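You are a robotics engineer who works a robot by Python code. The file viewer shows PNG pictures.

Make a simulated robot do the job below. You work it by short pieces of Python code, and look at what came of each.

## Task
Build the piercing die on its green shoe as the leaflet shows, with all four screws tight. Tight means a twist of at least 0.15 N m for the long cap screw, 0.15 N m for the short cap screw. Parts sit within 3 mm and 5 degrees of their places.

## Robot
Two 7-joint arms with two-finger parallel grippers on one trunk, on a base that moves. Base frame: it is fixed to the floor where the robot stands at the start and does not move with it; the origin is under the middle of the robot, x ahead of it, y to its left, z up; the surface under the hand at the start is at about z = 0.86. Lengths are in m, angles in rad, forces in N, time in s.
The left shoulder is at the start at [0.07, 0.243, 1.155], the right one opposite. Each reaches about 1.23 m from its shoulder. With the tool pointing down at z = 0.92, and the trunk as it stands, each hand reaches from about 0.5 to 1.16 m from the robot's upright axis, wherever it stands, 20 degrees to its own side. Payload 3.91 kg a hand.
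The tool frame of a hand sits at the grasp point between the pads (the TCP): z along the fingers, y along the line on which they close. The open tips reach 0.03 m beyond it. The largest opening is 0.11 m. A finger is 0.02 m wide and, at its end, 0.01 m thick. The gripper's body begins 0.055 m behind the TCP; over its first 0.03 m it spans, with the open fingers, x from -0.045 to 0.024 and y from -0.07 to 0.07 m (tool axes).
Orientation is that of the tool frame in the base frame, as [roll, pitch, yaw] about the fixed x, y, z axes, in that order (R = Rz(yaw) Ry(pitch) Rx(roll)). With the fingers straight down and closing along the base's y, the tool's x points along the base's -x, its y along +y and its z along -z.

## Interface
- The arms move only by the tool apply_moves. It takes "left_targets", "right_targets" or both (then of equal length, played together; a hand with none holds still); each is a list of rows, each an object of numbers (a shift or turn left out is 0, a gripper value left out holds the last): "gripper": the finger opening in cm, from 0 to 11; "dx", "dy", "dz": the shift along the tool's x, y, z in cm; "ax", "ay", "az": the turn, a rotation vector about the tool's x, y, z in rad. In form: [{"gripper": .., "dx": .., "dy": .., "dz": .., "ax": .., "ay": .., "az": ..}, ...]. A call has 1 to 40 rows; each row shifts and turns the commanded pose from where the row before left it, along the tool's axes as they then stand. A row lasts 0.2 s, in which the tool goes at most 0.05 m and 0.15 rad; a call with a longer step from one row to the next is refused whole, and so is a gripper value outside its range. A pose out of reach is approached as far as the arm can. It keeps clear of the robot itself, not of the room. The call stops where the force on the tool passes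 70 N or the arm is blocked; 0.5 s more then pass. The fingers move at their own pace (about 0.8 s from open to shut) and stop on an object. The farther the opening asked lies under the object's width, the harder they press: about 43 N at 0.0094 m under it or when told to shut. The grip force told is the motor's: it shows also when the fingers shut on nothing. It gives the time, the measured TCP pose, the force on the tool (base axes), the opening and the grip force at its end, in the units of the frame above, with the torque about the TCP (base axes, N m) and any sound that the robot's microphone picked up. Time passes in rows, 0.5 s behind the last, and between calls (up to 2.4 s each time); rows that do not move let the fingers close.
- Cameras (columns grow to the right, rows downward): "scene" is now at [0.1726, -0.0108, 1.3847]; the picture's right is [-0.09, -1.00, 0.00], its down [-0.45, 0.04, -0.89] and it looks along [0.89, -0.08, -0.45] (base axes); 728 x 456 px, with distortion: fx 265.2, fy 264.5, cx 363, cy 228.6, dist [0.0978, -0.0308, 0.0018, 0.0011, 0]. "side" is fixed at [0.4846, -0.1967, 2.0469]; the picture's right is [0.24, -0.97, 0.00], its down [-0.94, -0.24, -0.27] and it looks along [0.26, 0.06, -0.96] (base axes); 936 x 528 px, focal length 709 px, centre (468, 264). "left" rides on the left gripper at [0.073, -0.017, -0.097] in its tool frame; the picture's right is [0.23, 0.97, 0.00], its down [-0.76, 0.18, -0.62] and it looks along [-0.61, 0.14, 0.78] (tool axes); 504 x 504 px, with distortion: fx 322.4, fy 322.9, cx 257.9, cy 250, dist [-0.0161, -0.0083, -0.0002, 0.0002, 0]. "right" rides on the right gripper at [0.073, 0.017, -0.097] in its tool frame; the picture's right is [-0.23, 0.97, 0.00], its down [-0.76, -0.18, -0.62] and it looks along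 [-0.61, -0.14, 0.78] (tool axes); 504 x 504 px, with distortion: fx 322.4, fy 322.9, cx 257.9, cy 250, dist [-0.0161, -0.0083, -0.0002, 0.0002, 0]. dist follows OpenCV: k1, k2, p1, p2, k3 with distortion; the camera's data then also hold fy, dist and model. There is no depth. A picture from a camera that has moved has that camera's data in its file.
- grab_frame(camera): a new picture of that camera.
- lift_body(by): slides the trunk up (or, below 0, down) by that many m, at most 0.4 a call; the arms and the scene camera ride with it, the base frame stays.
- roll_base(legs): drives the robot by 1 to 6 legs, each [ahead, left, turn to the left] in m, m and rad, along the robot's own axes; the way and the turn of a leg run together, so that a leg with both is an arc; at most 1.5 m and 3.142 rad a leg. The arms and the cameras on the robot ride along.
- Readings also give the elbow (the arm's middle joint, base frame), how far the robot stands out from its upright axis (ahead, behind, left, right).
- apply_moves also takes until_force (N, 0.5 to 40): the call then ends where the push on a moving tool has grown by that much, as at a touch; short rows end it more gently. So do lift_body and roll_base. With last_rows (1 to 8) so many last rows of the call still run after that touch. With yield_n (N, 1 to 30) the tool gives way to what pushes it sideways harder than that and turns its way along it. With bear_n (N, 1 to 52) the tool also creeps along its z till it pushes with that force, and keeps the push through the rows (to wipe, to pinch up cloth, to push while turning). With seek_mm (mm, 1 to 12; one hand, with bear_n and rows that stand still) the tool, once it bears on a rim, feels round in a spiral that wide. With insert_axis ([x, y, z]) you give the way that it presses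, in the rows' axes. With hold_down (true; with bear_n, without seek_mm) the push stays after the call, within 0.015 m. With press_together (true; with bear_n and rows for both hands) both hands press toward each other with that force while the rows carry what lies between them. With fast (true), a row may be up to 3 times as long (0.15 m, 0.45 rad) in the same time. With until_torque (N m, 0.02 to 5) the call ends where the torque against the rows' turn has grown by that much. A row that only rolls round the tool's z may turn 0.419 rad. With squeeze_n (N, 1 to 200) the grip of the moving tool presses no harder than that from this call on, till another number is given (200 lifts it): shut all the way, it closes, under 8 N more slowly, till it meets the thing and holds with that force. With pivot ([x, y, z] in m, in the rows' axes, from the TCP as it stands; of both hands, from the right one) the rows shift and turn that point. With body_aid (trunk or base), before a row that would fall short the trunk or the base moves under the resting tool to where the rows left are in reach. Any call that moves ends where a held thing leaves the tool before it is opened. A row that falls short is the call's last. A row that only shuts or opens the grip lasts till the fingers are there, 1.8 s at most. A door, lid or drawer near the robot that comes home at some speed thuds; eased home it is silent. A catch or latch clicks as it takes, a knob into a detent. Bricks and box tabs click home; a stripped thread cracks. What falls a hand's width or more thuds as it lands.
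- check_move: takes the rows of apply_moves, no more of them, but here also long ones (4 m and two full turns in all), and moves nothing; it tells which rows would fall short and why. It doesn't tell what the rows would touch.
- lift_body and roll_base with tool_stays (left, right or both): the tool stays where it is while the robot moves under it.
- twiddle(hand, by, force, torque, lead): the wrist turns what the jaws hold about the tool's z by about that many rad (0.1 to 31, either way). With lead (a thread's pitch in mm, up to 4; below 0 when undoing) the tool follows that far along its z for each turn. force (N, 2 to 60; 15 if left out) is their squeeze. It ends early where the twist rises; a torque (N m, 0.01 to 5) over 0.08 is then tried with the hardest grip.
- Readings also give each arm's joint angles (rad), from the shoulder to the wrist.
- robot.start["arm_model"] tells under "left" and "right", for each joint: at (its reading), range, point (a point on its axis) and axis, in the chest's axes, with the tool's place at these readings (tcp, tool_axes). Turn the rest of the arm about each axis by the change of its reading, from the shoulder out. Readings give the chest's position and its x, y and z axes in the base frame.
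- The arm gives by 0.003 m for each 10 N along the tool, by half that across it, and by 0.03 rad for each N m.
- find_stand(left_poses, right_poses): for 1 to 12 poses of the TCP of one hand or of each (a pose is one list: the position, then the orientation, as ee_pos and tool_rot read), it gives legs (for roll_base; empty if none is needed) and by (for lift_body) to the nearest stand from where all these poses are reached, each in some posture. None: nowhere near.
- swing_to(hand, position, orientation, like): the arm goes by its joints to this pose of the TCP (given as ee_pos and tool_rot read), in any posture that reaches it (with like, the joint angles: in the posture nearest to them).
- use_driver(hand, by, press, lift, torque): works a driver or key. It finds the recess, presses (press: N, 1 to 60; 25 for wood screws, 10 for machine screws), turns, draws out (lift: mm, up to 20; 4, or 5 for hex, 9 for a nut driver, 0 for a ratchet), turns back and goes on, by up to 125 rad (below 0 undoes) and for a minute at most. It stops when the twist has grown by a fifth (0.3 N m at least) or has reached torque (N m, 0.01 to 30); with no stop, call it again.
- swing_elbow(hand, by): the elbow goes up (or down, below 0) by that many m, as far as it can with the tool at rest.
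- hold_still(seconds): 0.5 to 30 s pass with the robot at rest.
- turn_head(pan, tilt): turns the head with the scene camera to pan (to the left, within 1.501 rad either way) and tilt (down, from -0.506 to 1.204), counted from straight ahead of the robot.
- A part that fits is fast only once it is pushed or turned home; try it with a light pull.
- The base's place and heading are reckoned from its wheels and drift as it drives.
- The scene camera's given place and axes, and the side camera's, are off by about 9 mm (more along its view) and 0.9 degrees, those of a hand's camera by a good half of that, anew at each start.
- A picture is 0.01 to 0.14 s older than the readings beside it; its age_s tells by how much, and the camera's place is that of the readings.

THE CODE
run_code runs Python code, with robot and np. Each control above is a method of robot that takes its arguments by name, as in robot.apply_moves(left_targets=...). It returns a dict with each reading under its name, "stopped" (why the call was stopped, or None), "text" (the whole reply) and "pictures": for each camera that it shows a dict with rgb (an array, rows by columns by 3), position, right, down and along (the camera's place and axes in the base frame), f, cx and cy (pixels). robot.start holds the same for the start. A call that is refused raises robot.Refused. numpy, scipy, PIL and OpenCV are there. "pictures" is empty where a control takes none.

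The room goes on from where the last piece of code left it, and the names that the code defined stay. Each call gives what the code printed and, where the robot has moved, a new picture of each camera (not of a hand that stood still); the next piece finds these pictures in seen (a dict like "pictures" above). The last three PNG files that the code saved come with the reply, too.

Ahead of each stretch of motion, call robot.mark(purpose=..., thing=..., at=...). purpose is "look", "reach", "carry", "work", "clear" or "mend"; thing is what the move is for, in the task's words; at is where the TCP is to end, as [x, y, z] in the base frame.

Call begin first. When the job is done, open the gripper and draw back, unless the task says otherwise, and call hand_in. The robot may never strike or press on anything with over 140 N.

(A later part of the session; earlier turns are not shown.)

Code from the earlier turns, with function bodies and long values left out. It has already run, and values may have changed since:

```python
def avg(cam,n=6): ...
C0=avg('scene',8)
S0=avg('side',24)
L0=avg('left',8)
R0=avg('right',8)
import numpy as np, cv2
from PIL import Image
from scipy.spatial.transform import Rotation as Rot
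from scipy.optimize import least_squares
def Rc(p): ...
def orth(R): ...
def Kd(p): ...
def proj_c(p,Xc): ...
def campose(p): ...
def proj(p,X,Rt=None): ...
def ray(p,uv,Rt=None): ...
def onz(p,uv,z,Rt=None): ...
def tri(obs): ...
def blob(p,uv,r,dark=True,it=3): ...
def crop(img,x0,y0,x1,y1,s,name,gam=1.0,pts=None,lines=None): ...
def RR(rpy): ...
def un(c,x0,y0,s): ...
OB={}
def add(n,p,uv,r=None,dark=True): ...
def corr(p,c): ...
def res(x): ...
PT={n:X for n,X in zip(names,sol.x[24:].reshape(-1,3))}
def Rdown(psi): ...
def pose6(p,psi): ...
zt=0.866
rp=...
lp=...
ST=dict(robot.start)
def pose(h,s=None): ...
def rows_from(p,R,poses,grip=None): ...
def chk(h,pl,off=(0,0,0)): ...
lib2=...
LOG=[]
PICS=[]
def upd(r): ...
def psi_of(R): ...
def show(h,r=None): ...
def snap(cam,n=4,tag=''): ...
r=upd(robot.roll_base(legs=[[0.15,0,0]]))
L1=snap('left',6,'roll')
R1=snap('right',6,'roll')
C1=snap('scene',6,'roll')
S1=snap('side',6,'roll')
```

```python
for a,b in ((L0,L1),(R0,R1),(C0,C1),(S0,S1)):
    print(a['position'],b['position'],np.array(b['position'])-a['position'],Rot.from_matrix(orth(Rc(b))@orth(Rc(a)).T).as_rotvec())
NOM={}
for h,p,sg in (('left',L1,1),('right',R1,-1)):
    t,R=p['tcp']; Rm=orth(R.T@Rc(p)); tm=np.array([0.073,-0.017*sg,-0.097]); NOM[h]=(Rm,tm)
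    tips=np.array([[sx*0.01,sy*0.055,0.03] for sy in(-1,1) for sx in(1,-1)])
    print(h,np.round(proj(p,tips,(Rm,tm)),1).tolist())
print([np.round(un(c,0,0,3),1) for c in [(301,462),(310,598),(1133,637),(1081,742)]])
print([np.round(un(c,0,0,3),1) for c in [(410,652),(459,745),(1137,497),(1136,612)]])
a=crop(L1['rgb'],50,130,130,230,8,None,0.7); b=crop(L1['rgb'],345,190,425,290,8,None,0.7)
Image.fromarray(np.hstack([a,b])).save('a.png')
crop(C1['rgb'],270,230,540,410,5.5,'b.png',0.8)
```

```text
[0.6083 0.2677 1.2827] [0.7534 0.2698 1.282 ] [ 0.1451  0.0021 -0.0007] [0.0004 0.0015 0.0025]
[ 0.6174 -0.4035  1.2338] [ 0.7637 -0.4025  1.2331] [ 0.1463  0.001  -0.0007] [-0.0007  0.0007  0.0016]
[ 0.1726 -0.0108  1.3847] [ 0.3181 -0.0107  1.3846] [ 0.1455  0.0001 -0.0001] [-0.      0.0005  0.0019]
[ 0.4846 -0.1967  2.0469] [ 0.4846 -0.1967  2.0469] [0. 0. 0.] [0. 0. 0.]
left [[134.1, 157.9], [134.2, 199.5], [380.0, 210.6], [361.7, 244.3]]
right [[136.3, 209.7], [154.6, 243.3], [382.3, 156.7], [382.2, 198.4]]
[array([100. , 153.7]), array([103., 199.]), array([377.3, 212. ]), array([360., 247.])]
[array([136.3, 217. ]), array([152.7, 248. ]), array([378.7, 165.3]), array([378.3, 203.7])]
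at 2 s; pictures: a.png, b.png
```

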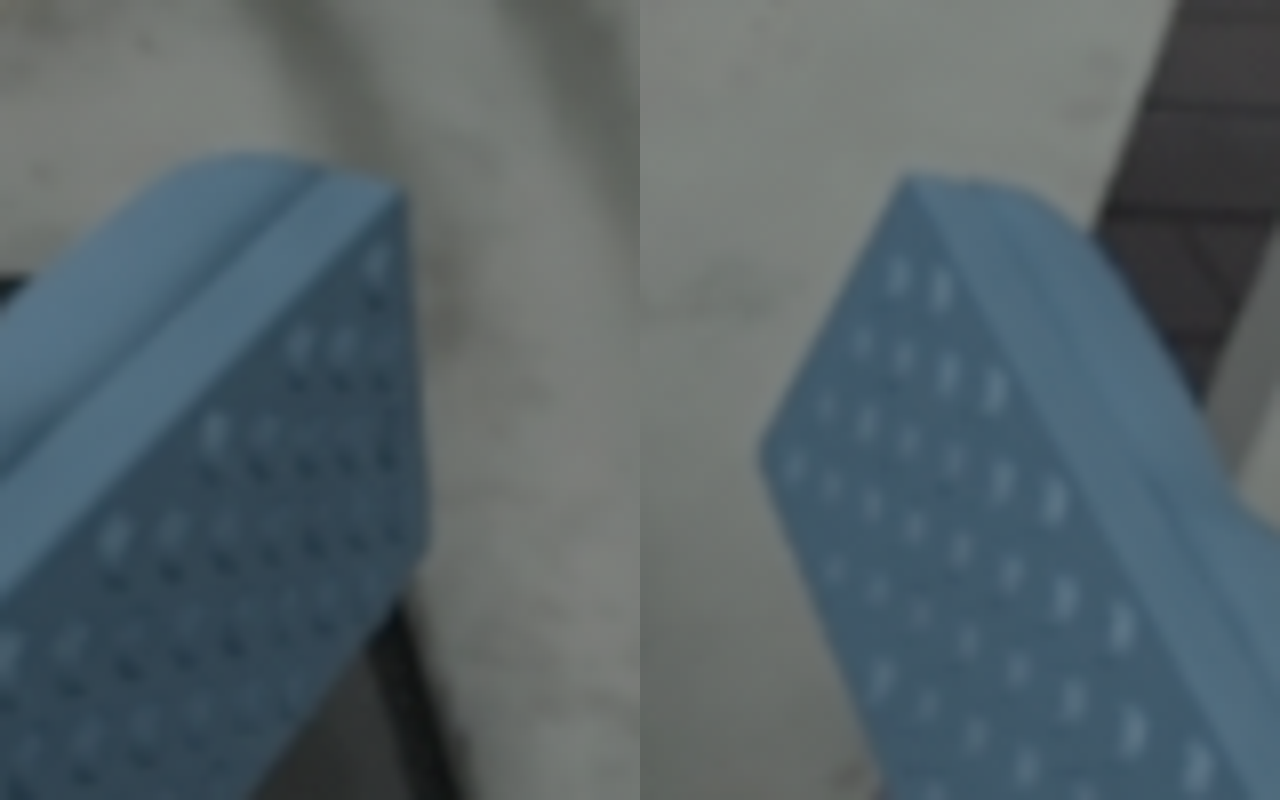

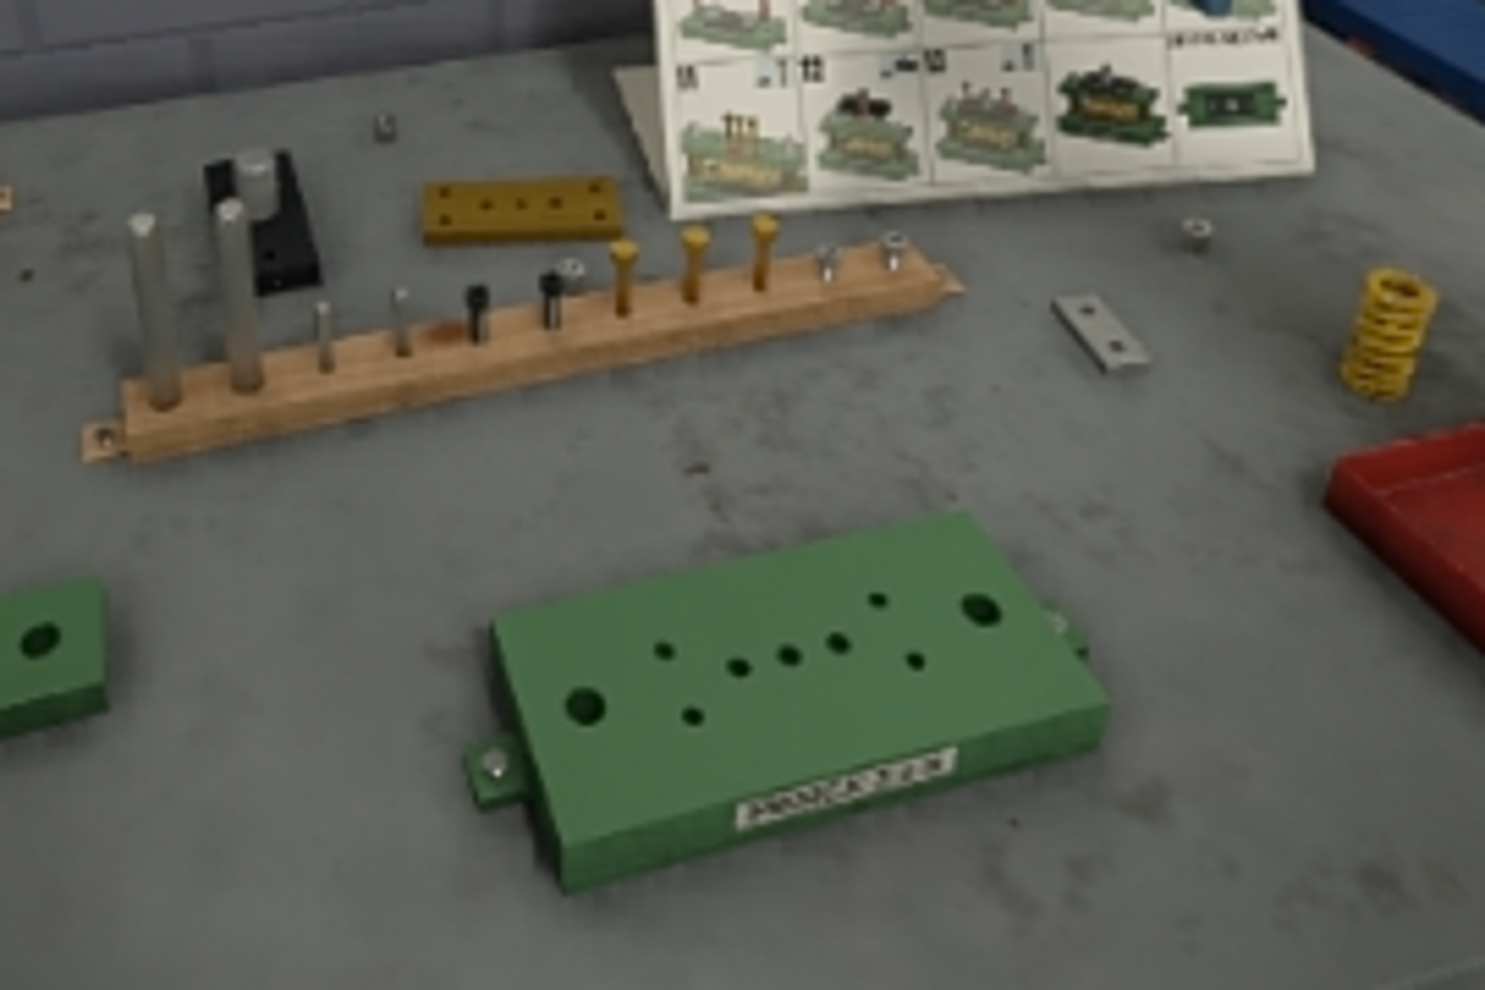

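```python
lib3=r'''
from scipy.ndimage import map_coordinates, gaussian_filter1d
def nom(sg):
    a=np.radians(13.13)*sg; b=np.radians(38.49)
    al=np.array([-np.sin(b)*np.cos(a),np.sin(b)*np.sin(a),np.cos(b)]); ri=np.array([np.sin(a),np.cos(a),0]); dn=np.cross(al,ri)
    return np.array([ri,dn,al]).T,np.array([0.073,-0.017*sg,-0.097])
NOM={'left':nom(1),'right':nom(-1)}
def toolpose(p):
    Rm,tm=NOM[p['cam']]; R=orth(Rc(p))@Rm.T; return np.array(p['position'])-R@tm,R
def edge_pts(p,q,nrm,w=4.0,sign=0,chan=None):
    """q: Nx2 px, nrm: Nx2 unit normals -> refined pts, strength"""
    im=p['rgb'].astype(float); s=np.arange(-w,w+.01,0.2); out=[];stg=[]
    for a,n in zip(q,nrm):
        xy=a[None]+s[:,None]*n[None]; tn=np.array([-n[1],n[0]])
        prof=np.mean([np.stack([map_coordinates(im[...,c],[xy[:,1]+k*tn[1],xy[:,0]+k*tn[0]],order=1,mode='nearest') for c in range(3)],1) for k in(-1,0,1)],0)
        g=gaussian_filter1d(prof,2.5,axis=0,order=1,mode='nearest')*5
        if chan is not None: m=g@np.array(chan); m=m*sign if sign else np.abs(m)
        else: m=np.linalg.norm(g,axis=1)*( (np.sign(g.sum(1))==sign) if sign else 1)
        i=int(np.argmax(m[2:-2]))+2
        lo=i;hi=i
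        while lo>0 and m[lo-1]>0.5*m[i] and m[lo-1]<=m[lo]*1.02: lo-=1
        while hi<len(m)-1 and m[hi+1]>0.5*m[i] and m[hi+1]<=m[hi]*1.02: hi+=1
        ww=m[lo:hi+1]-0.5*m[i]; d=(ww*s[lo:hi+1]).sum()/max(ww.sum(),1e-9)
        out.append(a+d*n); stg.append(m[i])
    return np.array(out),np.array(stg)
def line_edge(p,A,B,Rt=None,n=12,w=4,**k):
    X=np.array(A)[None]+np.linspace(0,1,n)[:,None]*(np.array(B)-np.array(A))[None]
    q=proj(p,X,Rt); t=np.gradient(q,axis=0); t/=np.linalg.norm(t,axis=1)[:,None]; nr=np.c_[-t[:,1],t[:,0]]
    ok=(q[:,0]>5)&(q[:,0]<p['rgb'].shape[1]-6)&(q[:,1]>5)&(q[:,1]<p['rgb'].shape[0]-6)
    if ok.sum()==0: return np.zeros((0,2)),np.zeros(0)
    return edge_pts(p,q[ok],nr[ok],w,**k)
def normxy(p,uv):
    K,d=Kd(p); n=cv2.undistortPointsIter(np.array(uv,float).reshape(-1,1,2),K,d,None,None,(3,50,1e-10)).reshape(-1,2); return np.c_[n,np.ones(len(n))]
def line_res(p,nx,A,B,Rt):
    R,t=Rt; a=(np.array(A)-t)@R; b=(np.array(B)-t)@R; l=np.cross(a,b); return (nx@l)/np.hypot(l[0],l[1])*p['f']
def mount(h,c):
    Rm,tm=NOM[h]; return Rm@Rot.from_rotvec(c[3:]).as_matrix(),tm+Rm@c[:3]
'''
open('lib3.py','w').write(lib3); exec(lib3)
obs={'left':[(100.3,153.2),(103,198.5),(378.3,211.5),(359.5,246.7)],'right':[(136.3,217),(152.7,248),(378.7,165.3),(378.3,203.7)]}
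tips=np.array([[sx*0.01,sy*0.055,0.03] for sy in(-1,1) for sx in(1,-1)])
FE={}; ims=[]
for h,p in (('left',L1),('right',R1)):
    s=least_squares(lambda c:np.r_[(proj(p,tips,mount(h,c))-obs[h]).ravel()/0.7,c[:3]/0.01,c[3:]/0.008],np.zeros(6))
    c=s.x; print(h,c,np.round(s.fun[:8]*.7,1))
    segs=[]
    for sy in(-1,1):
        segs+=[((1,sy,0.027),(1,sy,-0.012 if (sy==-1)==(h=='left') else -0.025)),((-1,sy,0.027),(-1,sy,-0.005)),((0.8,sy,0.03),(-0.8,sy,0.03))]
    for it in range(2):
        E=[]
        for a,b in segs:
            A=np.array([a[0]*0.01,a[1]*0.055,a[2]]);B=np.array([b[0]*0.01,b[1]*0.055,b[2]])
            q,sg=line_edge(p,A,B,mount(h,c),n=14 if a[2]!=b[2] else 7,w=4 if it==0 else 3)
            E.append((a,b,q,normxy(p,q)))
        def rs(c): return np.concatenate([line_res(p,nx,[a[0]*.01,a[1]*.055,a[2]],[b[0]*.01,b[1]*.055,b[2]],mount(h,c))/0.5 for a,b,q,nx in E]+[c[:3]/0.01,c[3:]/0.008])
        s=least_squares(rs,c,loss='soft_l1'); c=s.x
    print(h,c,mount(h,c)[1]); 
    for a,b,q,nx in E: print('   ',a,b,np.round(line_res(p,nx,[a[0]*.01,a[1]*.055,a[2]],[b[0]*.01,b[1]*.055,b[2]],mount(h,c)),1))
    FE[h]=(p,E,c)
    ims.append(crop(p['rgb'],0,130,504,380,3,None,0.7,pts=np.vstack([e[2] for e in E])))
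Image.fromarray(np.vstack(ims)).save('a.png')
```

```text
left [ 0.0061 -0.0027  0.0154 -0.0043 -0.0002  0.0019] [-0.2 -0.8  0.6  0.9  0.4 -1.  -0.9  1.1]
left [ 0.0073 -0.0027  0.015  -0.0076 -0.0078  0.0018] [ 0.0676 -0.0082 -0.0835]
    (1, -1, 0.027) (1, -1, -0.012) [-0.4 -0.3 -0.3 -0.3 -0.3 -0.3 -0.3 -0.3 -0.3 -0.3 -0.3 -0.2 -0.3 -0.2]
    (-1, -1, 0.027) (-1, -1, -0.005) [-1.1  0.6  0.4  0.4  0.7  0.5  0.7  0.7  0.6  0.6  0.7  0.9  1.1  1.3]
    (0.8, -1, 0.03) (-0.8, -1, 0.03) [-0.1 -0.   0.1 -0.1  0.1 -0.   0.2]
    (1, 1, 0.027) (1, 1, -0.025) [ 1.1  0.9  0.8  0.9  0.6  0.7  0.3  0.4  0.1  0.3  2.2  0.   2.  -0.4]
    (-1, 1, 0.027) (-1, 1, -0.005) [-0.6 -0.6 -0.7 -0.7 -0.7 -0.7 -0.9 -0.9 -1.  -1.  -1.1 -1.1 -1.4 -1.3]
    (0.8, 1, 0.03) (-0.8, 1, 0.03) [ 0.   0.   0.1 -0.   0.   0.   0. ]
right [ 0.0004 -0.0028 -0.0019 -0.0036  0.0036  0.0037] [-0.7 -1.   1.1  0.8 -0.4 -0.9  0.1  1.2]
right [-0.0007 -0.0036 -0.0019 -0.0128  0.0118  0.007 ] [ 0.077   0.0172 -0.0962]
    (1, -1, 0.027) (1, -1, -0.025) [ 0.5 -1.  -1.2 -0.9 -1.  -0.6 -0.7 -0.4 -0.6 -0.2 -0.3  0.1  0.  -2.4]
    (-1, -1, 0.027) (-1, -1, -0.005) [0.2 0.3 0.3 0.4 0.5 0.5 0.6 0.7 0.8 0.9 0.9 1.1 1.2 1.3]
    (0.8, -1, 0.03) (-0.8, -1, 0.03) [-0.2 -0.2 -0.1 -0.   0.1  0.   0.2]
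    (1, 1, 0.027) (1, 1, -0.012) [ 2.3  1.   0.7  0.4  0.8  0.1  0.5  0.7  0.   0.5  0.4  0.3  0.5 -0.1]
    (-1, 1, 0.027) (-1, 1, -0.005) [-0.3 -0.5 -0.5 -0.1 -0.7 -0.3 -0.5 -0.7 -0.8 -1.  -0.8 -1.3 -1.2 -0.9]
    (0.8, 1, 0.03) (-0.8, 1, 0.03) [ 0.1 -0.   0.  -0.2 -0.2 -0.   0. ]
at 2 s; pictures: a.png
```

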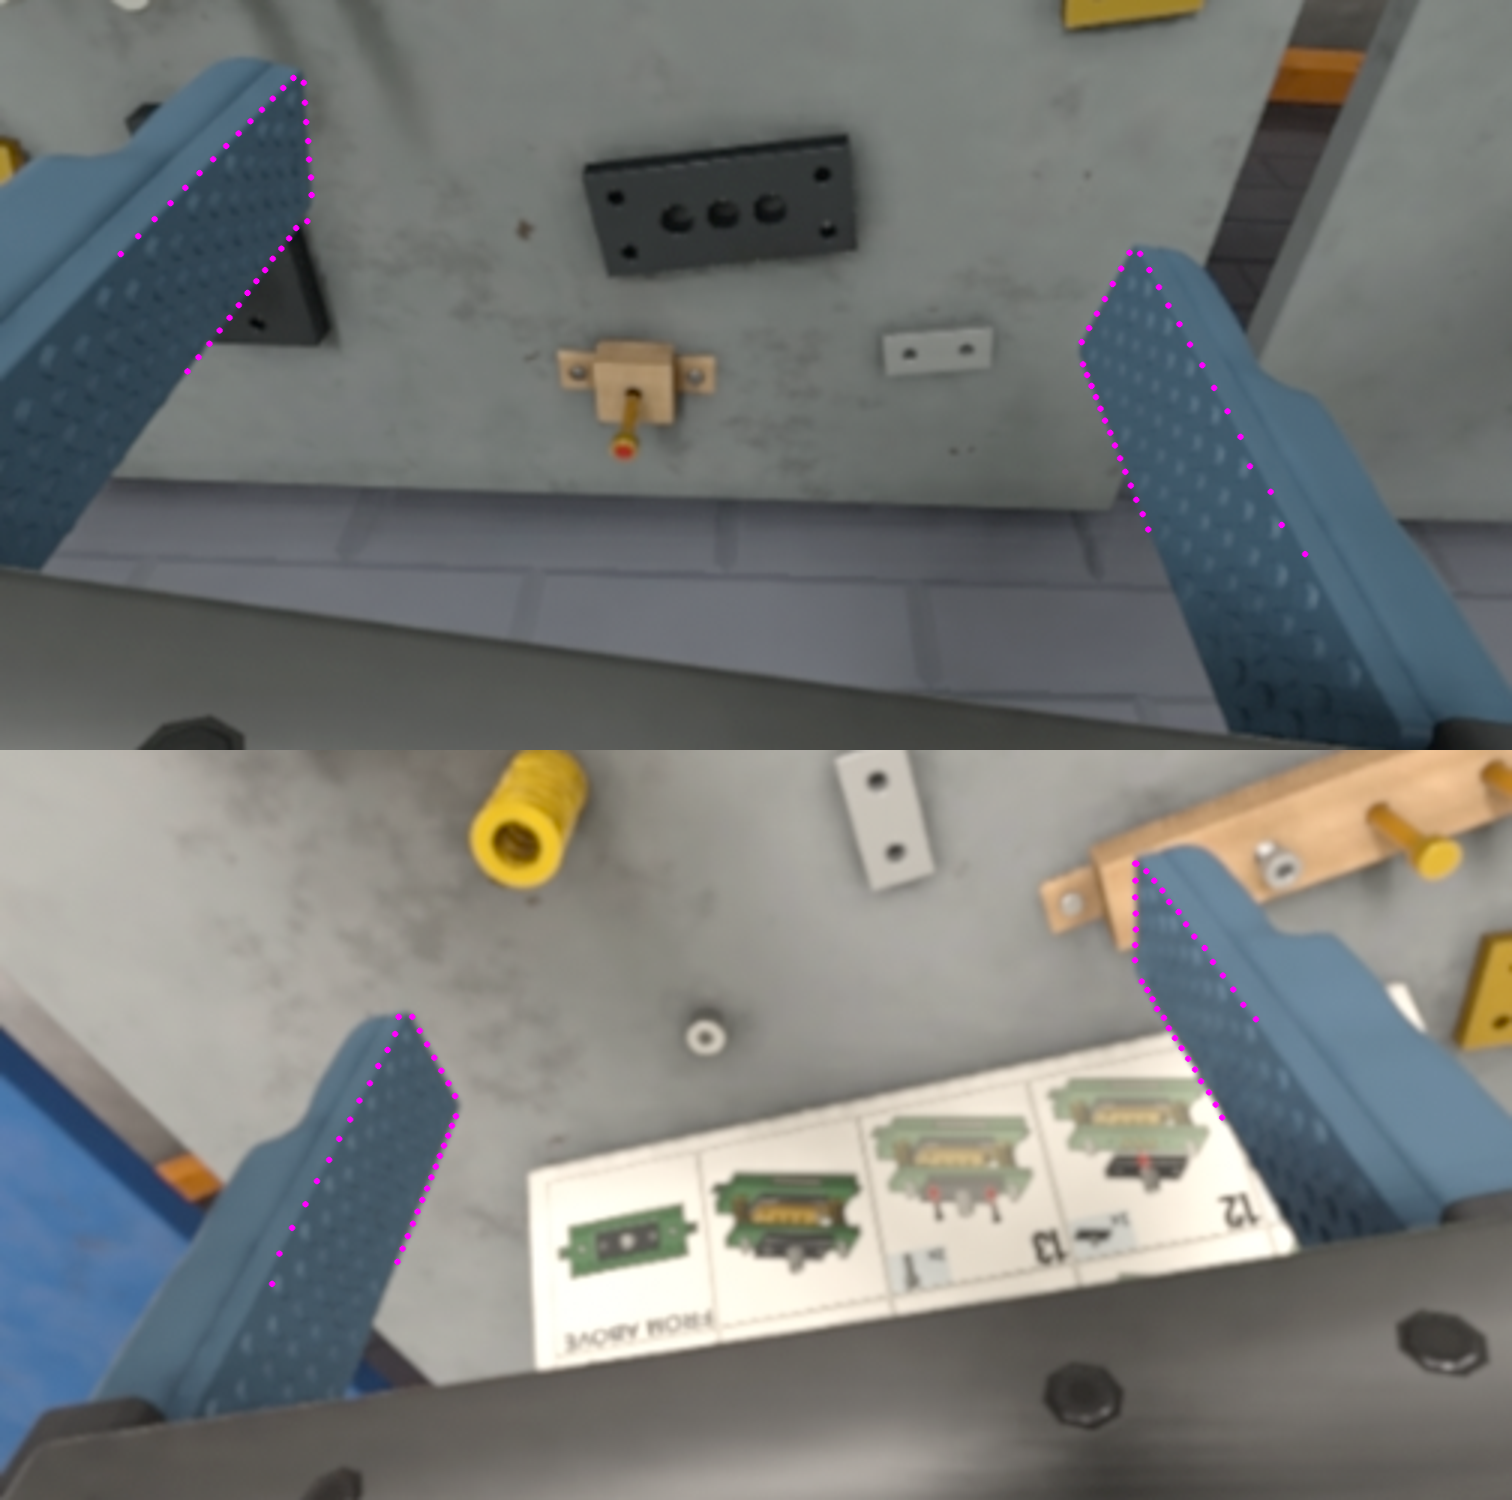

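```python
lib4=r'''
# part patterns: u to the right along the part, v to the back
def pattern(D):
    a,b,c,P=D['a'],D['b'],D['c'],D['P']
    four=lambda k:{k+'BL':(-a,b),k+'FL':(-a,-b),k+'BR':(a,b),k+'FR':(a,-b)}
    three=lambda k:{k+'1':(-c,0),k+'2':(0,0),k+'3':(c,0)}
    return {'s':{**four('s'),**three('s'),'sPL':(-P,0),'sPR':(P,0)},
            't':{**three('t'),'tPL':(-P,0),'tPR':(P,0),'tSL':(-a,0),'tSR':(a,0)},
            'd':{**four('d'),**three('d')},'p':{**four('p'),**three('p')},
            'c':{'cFL':(-a,b),'cFR':(-a,-b),'cBL':(a,b),'cBR':(a,-b),**three('c')},
            'k':{'kF':(-a,0),'kB':(a,0)},'gL':{'gLl':(-b,0),'gLr':(b,0)},'gR':{'gRf':(-b,0),'gRb':(b,0)}}
def place(q,uv):
    c,s=np.cos(q[3]),np.sin(q[3]); return np.array([q[0]+c*uv[0]-s*uv[1],q[1]+s*uv[0]+c*uv[1],q[2]+(uv[2] if len(uv)>2 else 0)])
def picpose(p,V,noise=True):
    cam=p['cam']
    if cam in NOM:
        t,R=p['tool'] if 'tool' in p else toolpose(p); Rm,tm=mount(cam,V['m'+cam]); Rw,tw=R@Rm,t+R@tm
    else:
        R=orth(Rc(p)); c=V['m'+cam]; Rw,tw=R@Rot.from_rotvec(c[3:]).as_matrix(),np.array(p['position'])+R@c[:3]
    if p.get('pre') and cam!='side':
        o=V['odo']; Z=Rot.from_rotvec([0,0,o[2]]).as_matrix(); Rw=Z@Rw; tw=Z@tw+[o[0],o[1],0]
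    k='n%d'%p.get('id',-1)
    if noise and k in V: Rw=Rot.from_rotvec(V[k][3:]).as_matrix()@Rw; tw=tw+V[k][:3]
    return Rw,tw
def points(V):
    D=dict(zip('abcP',V['dim'])); X={}
    for k,pt in pattern(D).items():
        if 'part_'+k in V:
            for n,uv in pt.items(): X[n]=place(V['part_'+k],uv)
    for k in V:
        if k.startswith('pt_'): X[k[3:]]=V[k]
    return X
def fingerpt(V,a):
    f=V['fing']; return np.array([a[0]*(0.01+f[0]+f[1]*(0.03-a[2])),a[1]*(0.055+f[2]+f[4]*(0.03-a[2])),a[2]+f[3]])
def BA(verbose=True,sn=(0.0002,0.0004)):
    global PT
    X=points(V)
    for n in OB:
        if n not in X and len(OB[n])>=2: V['pt_'+n]=tri([(dict(p,Rt=picpose(p,V)),uv) for p,uv in OB[n]])
    X=points(V); byp={}
    for n,l in OB.items():
        if n in X:
            for p,uv in l: byp.setdefault(p['id'],(p,[],[]));byp[p['id']][1].append(n);byp[p['id']][2].append(uv)
    for i,(p,_,_) in byp.items():
        if p['cam']!='side' and 'n%d'%i not in V: V['n%d'%i]=np.zeros(6)
        if p['cam'] in NOM and 'tool' not in p: p['tool']=toolpose(p)
    keys=list(V); sz=np.cumsum([0]+[len(V[k]) for k in keys])
    unp=lambda x:{k:x[sz[i]:sz[i+1]] for i,k in enumerate(keys)}
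    blocks=[]
    part_of={n:'part_'+k for k,pt in pattern(dict(a=1,b=1,c=1,P=1)).items() for n in pt}
    for i,(p,ns,uvs) in byp.items():
        sg=np.array([SIG.get(n,0.25) for n in ns])[:,None]*(0.7 if p['cam']=='side' else 1)
        dep={'m'+p['cam'],'odo','n%d'%i,'dim'}|{part_of.get(n,'') for n in ns}|{'pt_'+n for n in ns}
        blocks.append((dep,lambda W,X,p=p,ns=ns,uvs=np.array(uvs),sg=sg:((proj(p,np.array([X[n] for n in ns]),picpose(p,W))-uvs)/sg).ravel()))
    for h,(p,E,c) in FE.items():
        blocks.append(({'m'+h,'fing'},lambda W,X,h=h,p=p,E=E:np.concatenate([line_res(p,nx,fingerpt(W,a),fingerpt(W,b),mount(h,W['m'+h]))/0.8 for a,b,q,nx in E])))
    for k in keys:
        s=None
        if k[0]=='m': s=np.array([.006,.006,.015,.008,.008,.008])
        elif k=='odo': s=np.array([.004,.004,.005])
        elif k=='fing': s=np.array([.0007,.02,.0003,.0004,.004])
        elif k[0]=='n': s=np.array([sn[0]]*3+[sn[1]]*3)
        if s is not None: blocks.append(({k},lambda W,X,k=k,s=s:W[k]/s))
    for dep,fn in EXTRA: blocks.append((dep,fn))
    x=np.concatenate([V[k] for k in keys])
    for it in range(6):
        W=unp(x); X=points(W); r0=[fn(W,X) for d,fn in blocks]; off=np.cumsum([0]+[len(a) for a in r0]); r=np.concatenate(r0)
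        J=np.zeros((len(r),len(x)))
        for i,k in enumerate(keys):
            bl=[j for j,(d,fn) in enumerate(blocks) if k in d]
            for c in range(sz[i],sz[i+1]):
                x2=x.copy(); x2[c]+=1e-6; W2=unp(x2); X2=points(W2) if (k=='dim' or k[0]=='p') else X
                for j in bl: J[off[j]:off[j+1],c]=(blocks[j][1](W2,X2)-r0[j])/1e-6
        w=1/np.sqrt(1+(r/2.5)**2) if it>0 else np.ones(len(r))
        H=(J*w[:,None]**2).T@J+np.eye(len(x))*1.0; dx=-np.linalg.solve(H,(J*w[:,None]**2).T@r); x=x+dx
        if it>1 and np.abs(dx).max()<2e-5: break
    sd=unp(np.sqrt(np.diag(np.linalg.inv(H)))); V.update(unp(x)); PT.update(points(V))
    for i,(p,ns,uvs) in byp.items():
        p['Rt']=picpose(p,V); e=proj(p,np.array([PT[n] for n in ns]))-np.array(uvs)
        if verbose: print('pic',i,p['cam'],p.get('tag'),len(ns),'rms %.2f'%np.sqrt((e**2).mean()),[(n,np.round(a,1).tolist()) for n,a in zip(ns,e) if np.abs(a).max()>0.8],np.round(V.get('n%d'%i,np.zeros(1))*1000,2))
    if verbose:
        for k in keys:
            if k[0]!='n' and (verbose>1 or not k.startswith('pt_')): print(k,np.round(V[k]*1000,2),'+-',np.round(sd[k]*1000,2))
    return sd
def fix(p):
    if p['cam'] in NOM: p['tool']=toolpose(p)
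    p['Rt']=picpose(p,V); return p
HOLER={'P':0.008,'small':0.0037}
def holer(n):
    if n in('sPL','sPR','tPL','tPR'): return 0.0078
    if n in('d1','d2','d3'): return 0.0075
    return 0.0037
def auto(p,names,tol=None,show=True):
    got=[]
    for n in names:
        q=proj(p,PT[n])[0]; R,t=campose(p); d=np.linalg.norm(PT[n]-t); r=p['f']*holer(n)/((PT[n]-t)@R[:,2])
        H,W=p['rgb'].shape[:2]
        if not(r*1.5<q[0]<W-r*1.5 and r*1.5<q[1]<H-r*1.5): continue
        b=blob(p,q,r*0.95,it=5)
        if np.isfinite(b).all() and np.linalg.norm(b-q)<(tol or max(2.5,r)):
            OB[n]=[(a,u) for a,u in OB.get(n,[]) if a is not p]+[(p,b)]; got.append(b)
        elif show: print('miss',n,np.round(q,1),np.round(b,1))
    return np.array(got)
'''
open('lib4.py','w').write(lib4); exec(lib4)
for p in (S0,C0,L0,R0): p['pre']=True; p['id']=len(PICS); PICS.append(p); p.pop('Rt',None)
V={'mleft':FE['left'][2]*[1,1,1,0,0,0],'mright':FE['right'][2]*[1,1,1,0,0,0],'mside':np.zeros(6),'mscene':np.zeros(6),'odo':np.zeros(3),'fing':np.zeros(5),'dim':np.array([.048,.015,.022,.087])}
def mk(a,b):
    d=PT[b]-PT[a]; return np.r_[(PT[a]+PT[b])/2,np.arctan2(d[1],d[0])]
V['part_s']=mk('sPL','sPR');V['part_t']=mk('tPL','tPR');V['part_k']=mk('kF','kB');V['part_gL']=mk('gLl','gLr');V['part_gR']=mk('gRf','gRb')
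V['part_d']=np.r_[(PT['dBL']+PT['dFR'])/2,mk('dBL','dBR')[3]]
V['part_c']=np.array([0.80,0.42,0.877,np.radians(20)])
for n,c in [('pBL',(1134,338)),('pFL',(1117,388)),('p1',(1175,377)),('p2',(1216,388)),('p3',(1258,399)),('pBR',(1315,386)),('pFR',(1299,438))]: add(n,S0,un(c,150,20,3.6),2.3)
for n,c in [('pBL',(444,191)),('pFL',(444,219)),('pBR',(595,188)),('pFR',(600,215)),('p1',(486,205)),('p2',(521,204)),('p3',(555,203))]: add(n,C1,un(c,270,230,5.5),1.1)
V['part_p']=np.array([1.052,-0.088,0.877,np.radians(-90)])
for n,c in [('cFL',(1203,90)),('cFR',(1116,102)),('c1',(1153,180)),('c2',(1147,245)),('c3',(1142,306)),('cBL',(1174,369)),('cBR',(1099,378))]: add(n,L1,un(c,0,0,3),3.5)
for n,c in [('cFL',(1040,483)),('cFR',(971,492)),('c1',(1005,541)),('c2',(1004,584)),('c3',(1004,624))]: add(n,L0,un(c,0,0,3),2.8)
for n,c in [('dBL',(827,621)),('dFL',(822,565)),('dBR',(629,642)),('dFR',(615,587))]: add(n,L1,un(c,0,0,3),2.8)
for n,c in [('gLl',(966,739)),('gLr',(909,744))]: add(n,L1,un(c,0,0,3),2.3)
for n,c in [('gRb',(895,492)),('gRf',(877,419))]: add(n,R1,un(c,0,0,3),3.4)
add('kB',L1,un((257,713),0,0,3),2.3)
for n,c in [('post1',(126,376)),('rkL',(374,280)),('red',(624,840))]: add(n,L1,un(c,0,0,3))
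for n,c in [('sprR',(516,482)),('bR',(705,678)),('rkR',(1072,545)),('ss1',(1282,511)),('pu3',(1440,498))]: add(n,R1,un(c,0,0,3))
for n,c,r_ in [('sPL',(585,706),3.4),('sPR',(981,609),3.2),('sBL',(665,651),1.7),('sFL',(693,716),1.7),('sBR',(877,600),1.6),('sFR',(916,661),1.6),('s1',(738,667),1.9),('s2',(789,655),1.9),('s3',(838,643),1.9)]: add(n,C1,un(c,270,230,5.5),r_)
for n,c in [('post1',(142,222)),('post2',(231,208)),('dow1',(322,306)),('dow2',(401,293)),('ls1',(477,292)),('ls2',(551,277)),('pu1',(623,247)),('pu2',(695,235)),('pu3',(765,222)),('ss1',(826,255)),('ss2',(895,241)),('bM',(571,267)),('bR',(1197,227)),('bF',(385,121)),('kTop',(256,160)),('sprR',(1402,288))]: add(n,C1,un(c,270,230,5.5))
for n,a in [('dow1',(45,153)),('dow2',(140,158)),('ls1',(235,170)),('ls2',(330,176)),('pu1',(426,172)),('pu2',(520,178)),('pu3',(617,184)),('ss1',(705,212)),('bM',(400,101))]: add(n,S0,un(a,390,140,4))
SIG={n:0.5 for n in ['post1','post2','dow1','dow2','ls1','ls2','pu1','pu2','pu3','ss1','ss2','bM','bR','bF','kTop','sprR','sprL','rkL','rkR','tabR','red']}
EXTRA=[]
import time; t0=time.time(); sd=BA(2); print(time.time()-t0)
```

```text
pic 4 side None 55 rms 0.08 [] [0.]
pic 5 scene None 25 rms 0.13 [] [-0.01 -0.01  0.01 -0.05 -0.   -0.04]
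pic 2 scene roll 32 rms 0.13 [] [ 0.01  0.02 -0.01  0.05  0.    0.03]
pic 7 right None 10 rms 0.19 [] [-0.01 -0.19 -0.01 -0.3   0.01 -0.12]
pic 6 left None 28 rms 0.14 [] [ 0.02  0.2   0.05  0.34 -0.04  0.21]
pic 1 right roll 7 rms 0.19 [] [-0.01  0.2  -0.04  0.24  0.04  0.16]
pic 0 left roll 17 rms 0.12 [] [ 0.01 -0.22 -0.   -0.38  0.01 -0.14]
mleft [ 6.46 -1.71 15.18  0.25 -2.01  1.21] +- [0.29 0.38 0.79 1.93 1.99 1.09]
mright [ 0.04 -1.35 -1.57  4.45  6.66  3.99] +- [0.4  0.56 0.87 3.26 2.62 1.21]
mside [-2.97  7.84 -5.72  3.14 -3.11 -1.41] +- [1.93 2.71 1.46 2.31 1.47 1.21]
mscene [ -1.8   -2.55 -25.38   0.3    4.34   1.77] +- [1.25 2.11 1.03 2.67 1.51 1.6 ]
odo [-2.68 -0.86  2.52] +- [0.38 0.69 0.69]
fing [-0.27 -6.12 -0.03 -0.    0.02] +- [0.11 3.57 0.3  0.4  2.66]
dim [47.83 14.98 21.93 86.69] +- [0.09 0.06 0.09 0.15]
part_s [  703.46  -157.05   887.9  -1388.98] +- [0.71 0.59 1.19 1.97]
part_t [  734.27   234.27   876.29 -1389.27] +- [0.68 0.52 1.08 1.98]
part_k [1051.63   79.12  876.51  187.64] +- [0.98 0.63 1.4  3.8 ]
part_gL [ 1044.71   432.42   866.43 -1245.6 ] +- [ 1.06  1.07  1.53 13.02]
part_gR [ 911.13 -388.49  867.76   86.25] +- [0.95 0.71 1.82 8.71]
part_d [  986.65   305.69   871.94 -1218.69] +- [0.85 0.74 1.24 2.71]
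part_c [801.3  431.6  867.55 367.71] +- [0.79 0.75 1.16 2.46]
part_p [ 1053.49   -82.69   868.94 -1612.58] +- [1.12 0.54 1.61 3.52]
pt_kTop [1052.11   79.    912.42] +- [1.27 0.75 1.65]
pt_post1 [887.05 115.03 985.84] +- [0.76 0.57 1.17]
pt_post2 [894.54  74.59 987.07] +- [1.22 0.78 1.92]
pt_sprL [637.68 343.38 917.84] +- [0.78 0.77 1.81]
pt_sprR [ 869.4  -513.44  920.61] +- [1.16 1.07 2.1 ]
pt_bR [ 990.98 -483.12  872.6 ] +- [1.56 1.08 2.32]
pt_bF [1156.74    0.53  870.61] +- [1.57 0.82 1.91]
pt_ss2 [ 960.15 -287.52  896.22] +- [1.32 0.77 2.06]
pt_tabR [ 725.81 -278.69  870.76] +- [0.97 0.81 2.27]
pt_rkR [ 965.14 -319.39  868.11] +- [1.4  0.78 2.42]
pt_rkL [881.45 145.84 862.38] +- [0.93 0.65 1.62]
pt_red [1099.85  280.28  921.41] +- [1.42 0.9  1.73]
pt_ss1 [ 954.12 -247.08  894.01] +- [1.23 0.77 1.89]
pt_pu3 [ 944.84 -207.08  923.79] +- [1.1  0.76 1.64]
pt_dow1 [900.2   33.67 919.66] +- [1.46 0.86 2.73]
pt_dow2 [908.41  -6.26 918.43] +- [1.49 0.81 2.76]
pt_ls1 [916.33 -46.05 909.93] +- [1.52 0.79 2.83]
pt_ls2 [923.08 -86.54 911.52] +- [1.55 0.77 2.85]
pt_pu1 [ 930.46 -126.78  922.82] +- [1.56 0.76 2.84]
pt_pu2 [ 937.26 -166.4   923.52] +- [1.58 0.77 2.86]
pt_bM [ 980.6  -104.63  873.51] +- [1.8  0.79 3.2 ]
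0.7623605728149414
at 2 s; pictures: none, as the robot has not moved
```

```python
lib5=r'''
CUR={}
def cur(h,fresh=False):
    if fresh or h not in CUR:
        p=robot.grab_frame(camera=h)['pictures'][h]; p=dict(p); p['cam']=h; CUR[h]=toolpose(p)
    return CUR[h]
def blend(pts,rad):
    pts=[np.array(p,float) for p in pts]; out=[pts[0]]
    for i in range(1,len(pts)-1):
        a,b,c=pts[i-1],pts[i],pts[i+1]; r=rad[i-1] if np.ndim(rad) else rad
        la,lc=np.linalg.norm(a-b),np.linalg.norm(c-b)
        ra=min(r,la*(1.0 if i==1 else .5)); rc=min(r,lc*(1.0 if i==len(pts)-2 else .5))
        A=b+(a-b)/la*ra; C=b+(c-b)/lc*rc
        out+=[(1-t)**2*A+2*t*(1-t)*b+t*t*C for t in np.linspace(0,1,25)]
    out.append(pts[-1]); out=np.array(out)
    d=np.r_[0,np.cumsum(np.linalg.norm(np.diff(out,axis=0),axis=1))]; k=np.r_[True,np.diff(d)>1e-9]
    return out[k],d[k]
def plan(h,pts,R1=None,rad=0.05,v=0.045,w=0.14,rs=(0,1),start=None,ramp=2.5,long=0):
    p0,R0=start or cur(h); R1=R0 if R1 is None else (Rdown(R1) if np.isscalar(R1) else R1)
    P,d=blend([p0]+list(pts),rad); Ltot=d[-1]
    rv=Rot.from_matrix(R0.T@R1).as_rotvec(); ang=np.linalg.norm(rv)
    if long and ang>1 and np.sign(rv[2])!=long: rv=rv/ang*(ang-2*np.pi); ang=np.linalg.norm(rv)
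    s=np.linspace(0,1,401); x=np.clip((s-rs[0])/(rs[1]-rs[0]),0,1); f=0.6*x+0.4*x*x*(3-2*x)
    cost=np.r_[0,np.cumsum(np.maximum(np.diff(s)*Ltot/v,np.diff(f)*ang/w))]; T=cost[-1]
    rp=min(ramp,np.sqrt(T*ramp)); n=max(1,int(np.ceil(T+rp))); tt=np.linspace(0,n,40*n+1)
    vel=np.minimum(1,np.minimum(tt,n-tt)/min(rp,n/2)); c=np.r_[0,np.cumsum((vel[1:]+vel[:-1])/2)]; c=c/c[-1]*T
    ss=np.interp(c[40::40],cost,s)
    return [(np.array([np.interp(a*Ltot,d,P[:,k]) for k in range(3)]),R0@Rot.from_rotvec(rv*np.interp(a,s,f)).as_matrix()) for a in ss]
def gripseq(n,g,gs):
    if g is None: return None
    k=min(n-1,int(gs*n)); return [g if i>=k else None for i in range(n)]
def run(targets,**kw):
    r=upd(robot.apply_moves(**{h+'_targets':rows for h,rows in targets.items()},**kw))
    for h in targets:
        if h in r['pictures']:
            p=dict(r['pictures'][h]); p['cam']=h; CUR[h]=toolpose(p)
        else: cur(h,True)
    std={'t','trunk travel left (down, up)','robot x, y, heading','stands out','chest position','chest axes','head pan, tilt'}
    ex=[l for l in r['text'].split('\n') if l.split(':')[0] not in std and not any(l.startswith(a+b) for a in('left_','right_') for b in('ee_pos','tool_rot','contact_force','moment','gripper_width','grip_force','joint angles','elbow'))]
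    if ex: print('  >>',' | '.join(ex))
    return r
def rep(h,goal=None):
    p,R=CUR[h]; s=ST
    print(f"{h} t={s['t']} p={np.round(p*1000,1)} psi={psi_of(R):.2f} tilt={np.round(R[:2,2]*1000,1)}"+(f" err={np.round((p-goal)*1000,2)}" if goal is not None else '')+f" read-cam={np.round((np.array(s[h+'_ee_pos'])-p)*1000,1)} F={s[h+'_contact_force']} M={s[h+'_moment']} w={s[h+'_gripper_width']} g={s[h+'_grip_force']} q={s[h+'_joint angles']}")
def go(h,pts,R1=None,g=None,gs=0.0,kw={},dry=False,**k):
    ps=plan(h,pts,R1,**k); p0,R0=k.get('start') or cur(h); rows=rows_from(p0,R0,ps,gripseq(len(ps),g,gs))
    if dry: print(len(rows),robot.check_move(**{h+'_targets':rows})['text']); return ps
    r=run({h:rows},**kw); rep(h,ps[-1][0]); return r
def mark(purpose,thing,at): robot.mark(purpose=purpose,thing=thing,at=[round(float(a),4) for a in at])
def look(h,tag,n=4): return fix(snap(h,n,tag))
'''
open('lib5.py','w').write(lib5); exec(lib5)
EXTRA=[({'dim'},lambda W,X:(W['dim']-[.048,.015,.022,.087])/0.00002)]
BA(0); print(V['part_s'],PT['dow1'],PT['dow2'],PT['post2'])
PSI=np.degrees(V['part_s'][3])%360; print(PSI)
tg=np.r_[PT['dow2'][:2],0.995]
path=[[0.89,0.05,1.075],tg]
ps=go('left',path,PSI,rad=0.08,rs=(0,0.9),dry=True)
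print(np.round([np.r_[p,psi_of(R)] for p,R in ps],3))
mark('reach','dowel pin',tg)
go('left',path,PSI,rad=0.08,rs=(0,0.9),g=2.6,gs=0.2)
A1=look('left','pre dow2')
crop(A1['rgb'],0,0,504,400,3,'a.png',0.8,pts=proj(A1,np.array([PT[n] for n in ['dow1','dow2','ls1','ls2','post1','post2','pu1']])))
```

```text
[ 0.7036 -0.1576  0.8869 -1.3886] [0.9008 0.0336 0.9186] [ 0.909  -0.0064  0.9174] [0.895  0.0746 0.9862]
280.43970055165744
16 every row is in reach
[[  0.828   0.28    1.182 181.725]
 [  0.833   0.261   1.173 186.472]
 [  0.84    0.236   1.161 193.988]
 [  0.846   0.213   1.151 201.899]
 [  0.852   0.193   1.141 209.811]
 [  0.857   0.173   1.132 217.723]
 [  0.862   0.153   1.123 225.634]
 [  0.867   0.134   1.114 233.546]
 [  0.872   0.115   1.105 241.458]
 [  0.878   0.096   1.095 249.369]
 [  0.883   0.077   1.083 257.281]
 [  0.889   0.057   1.068 265.193]
 [  0.895   0.036   1.049 273.104]
 [  0.902   0.014   1.023 280.44 ]
 [  0.907  -0.001   1.002 280.44 ]
 [  0.909  -0.006   0.995 280.44 ]]
  >> left joints allow a turn about the tool's z of: [2.793, -3.142]
left t=6.6 p=[907.5  -8.4 996. ] psi=280.60 tilt=[-3.2  0.6] err=[-1.47 -2.02  1.04] read-cam=[-0.1 -0.3  1.9] F=[0.2, 0.2, -0.1] M=[0.02, 0.01, 0.0] w=0.0265 g=0.1 q=[1.642, 0.478, -1.581, 1.744, -1.51, 1.578, -0.124]
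at 7 s; pictures: scene, left, side, a.png
```

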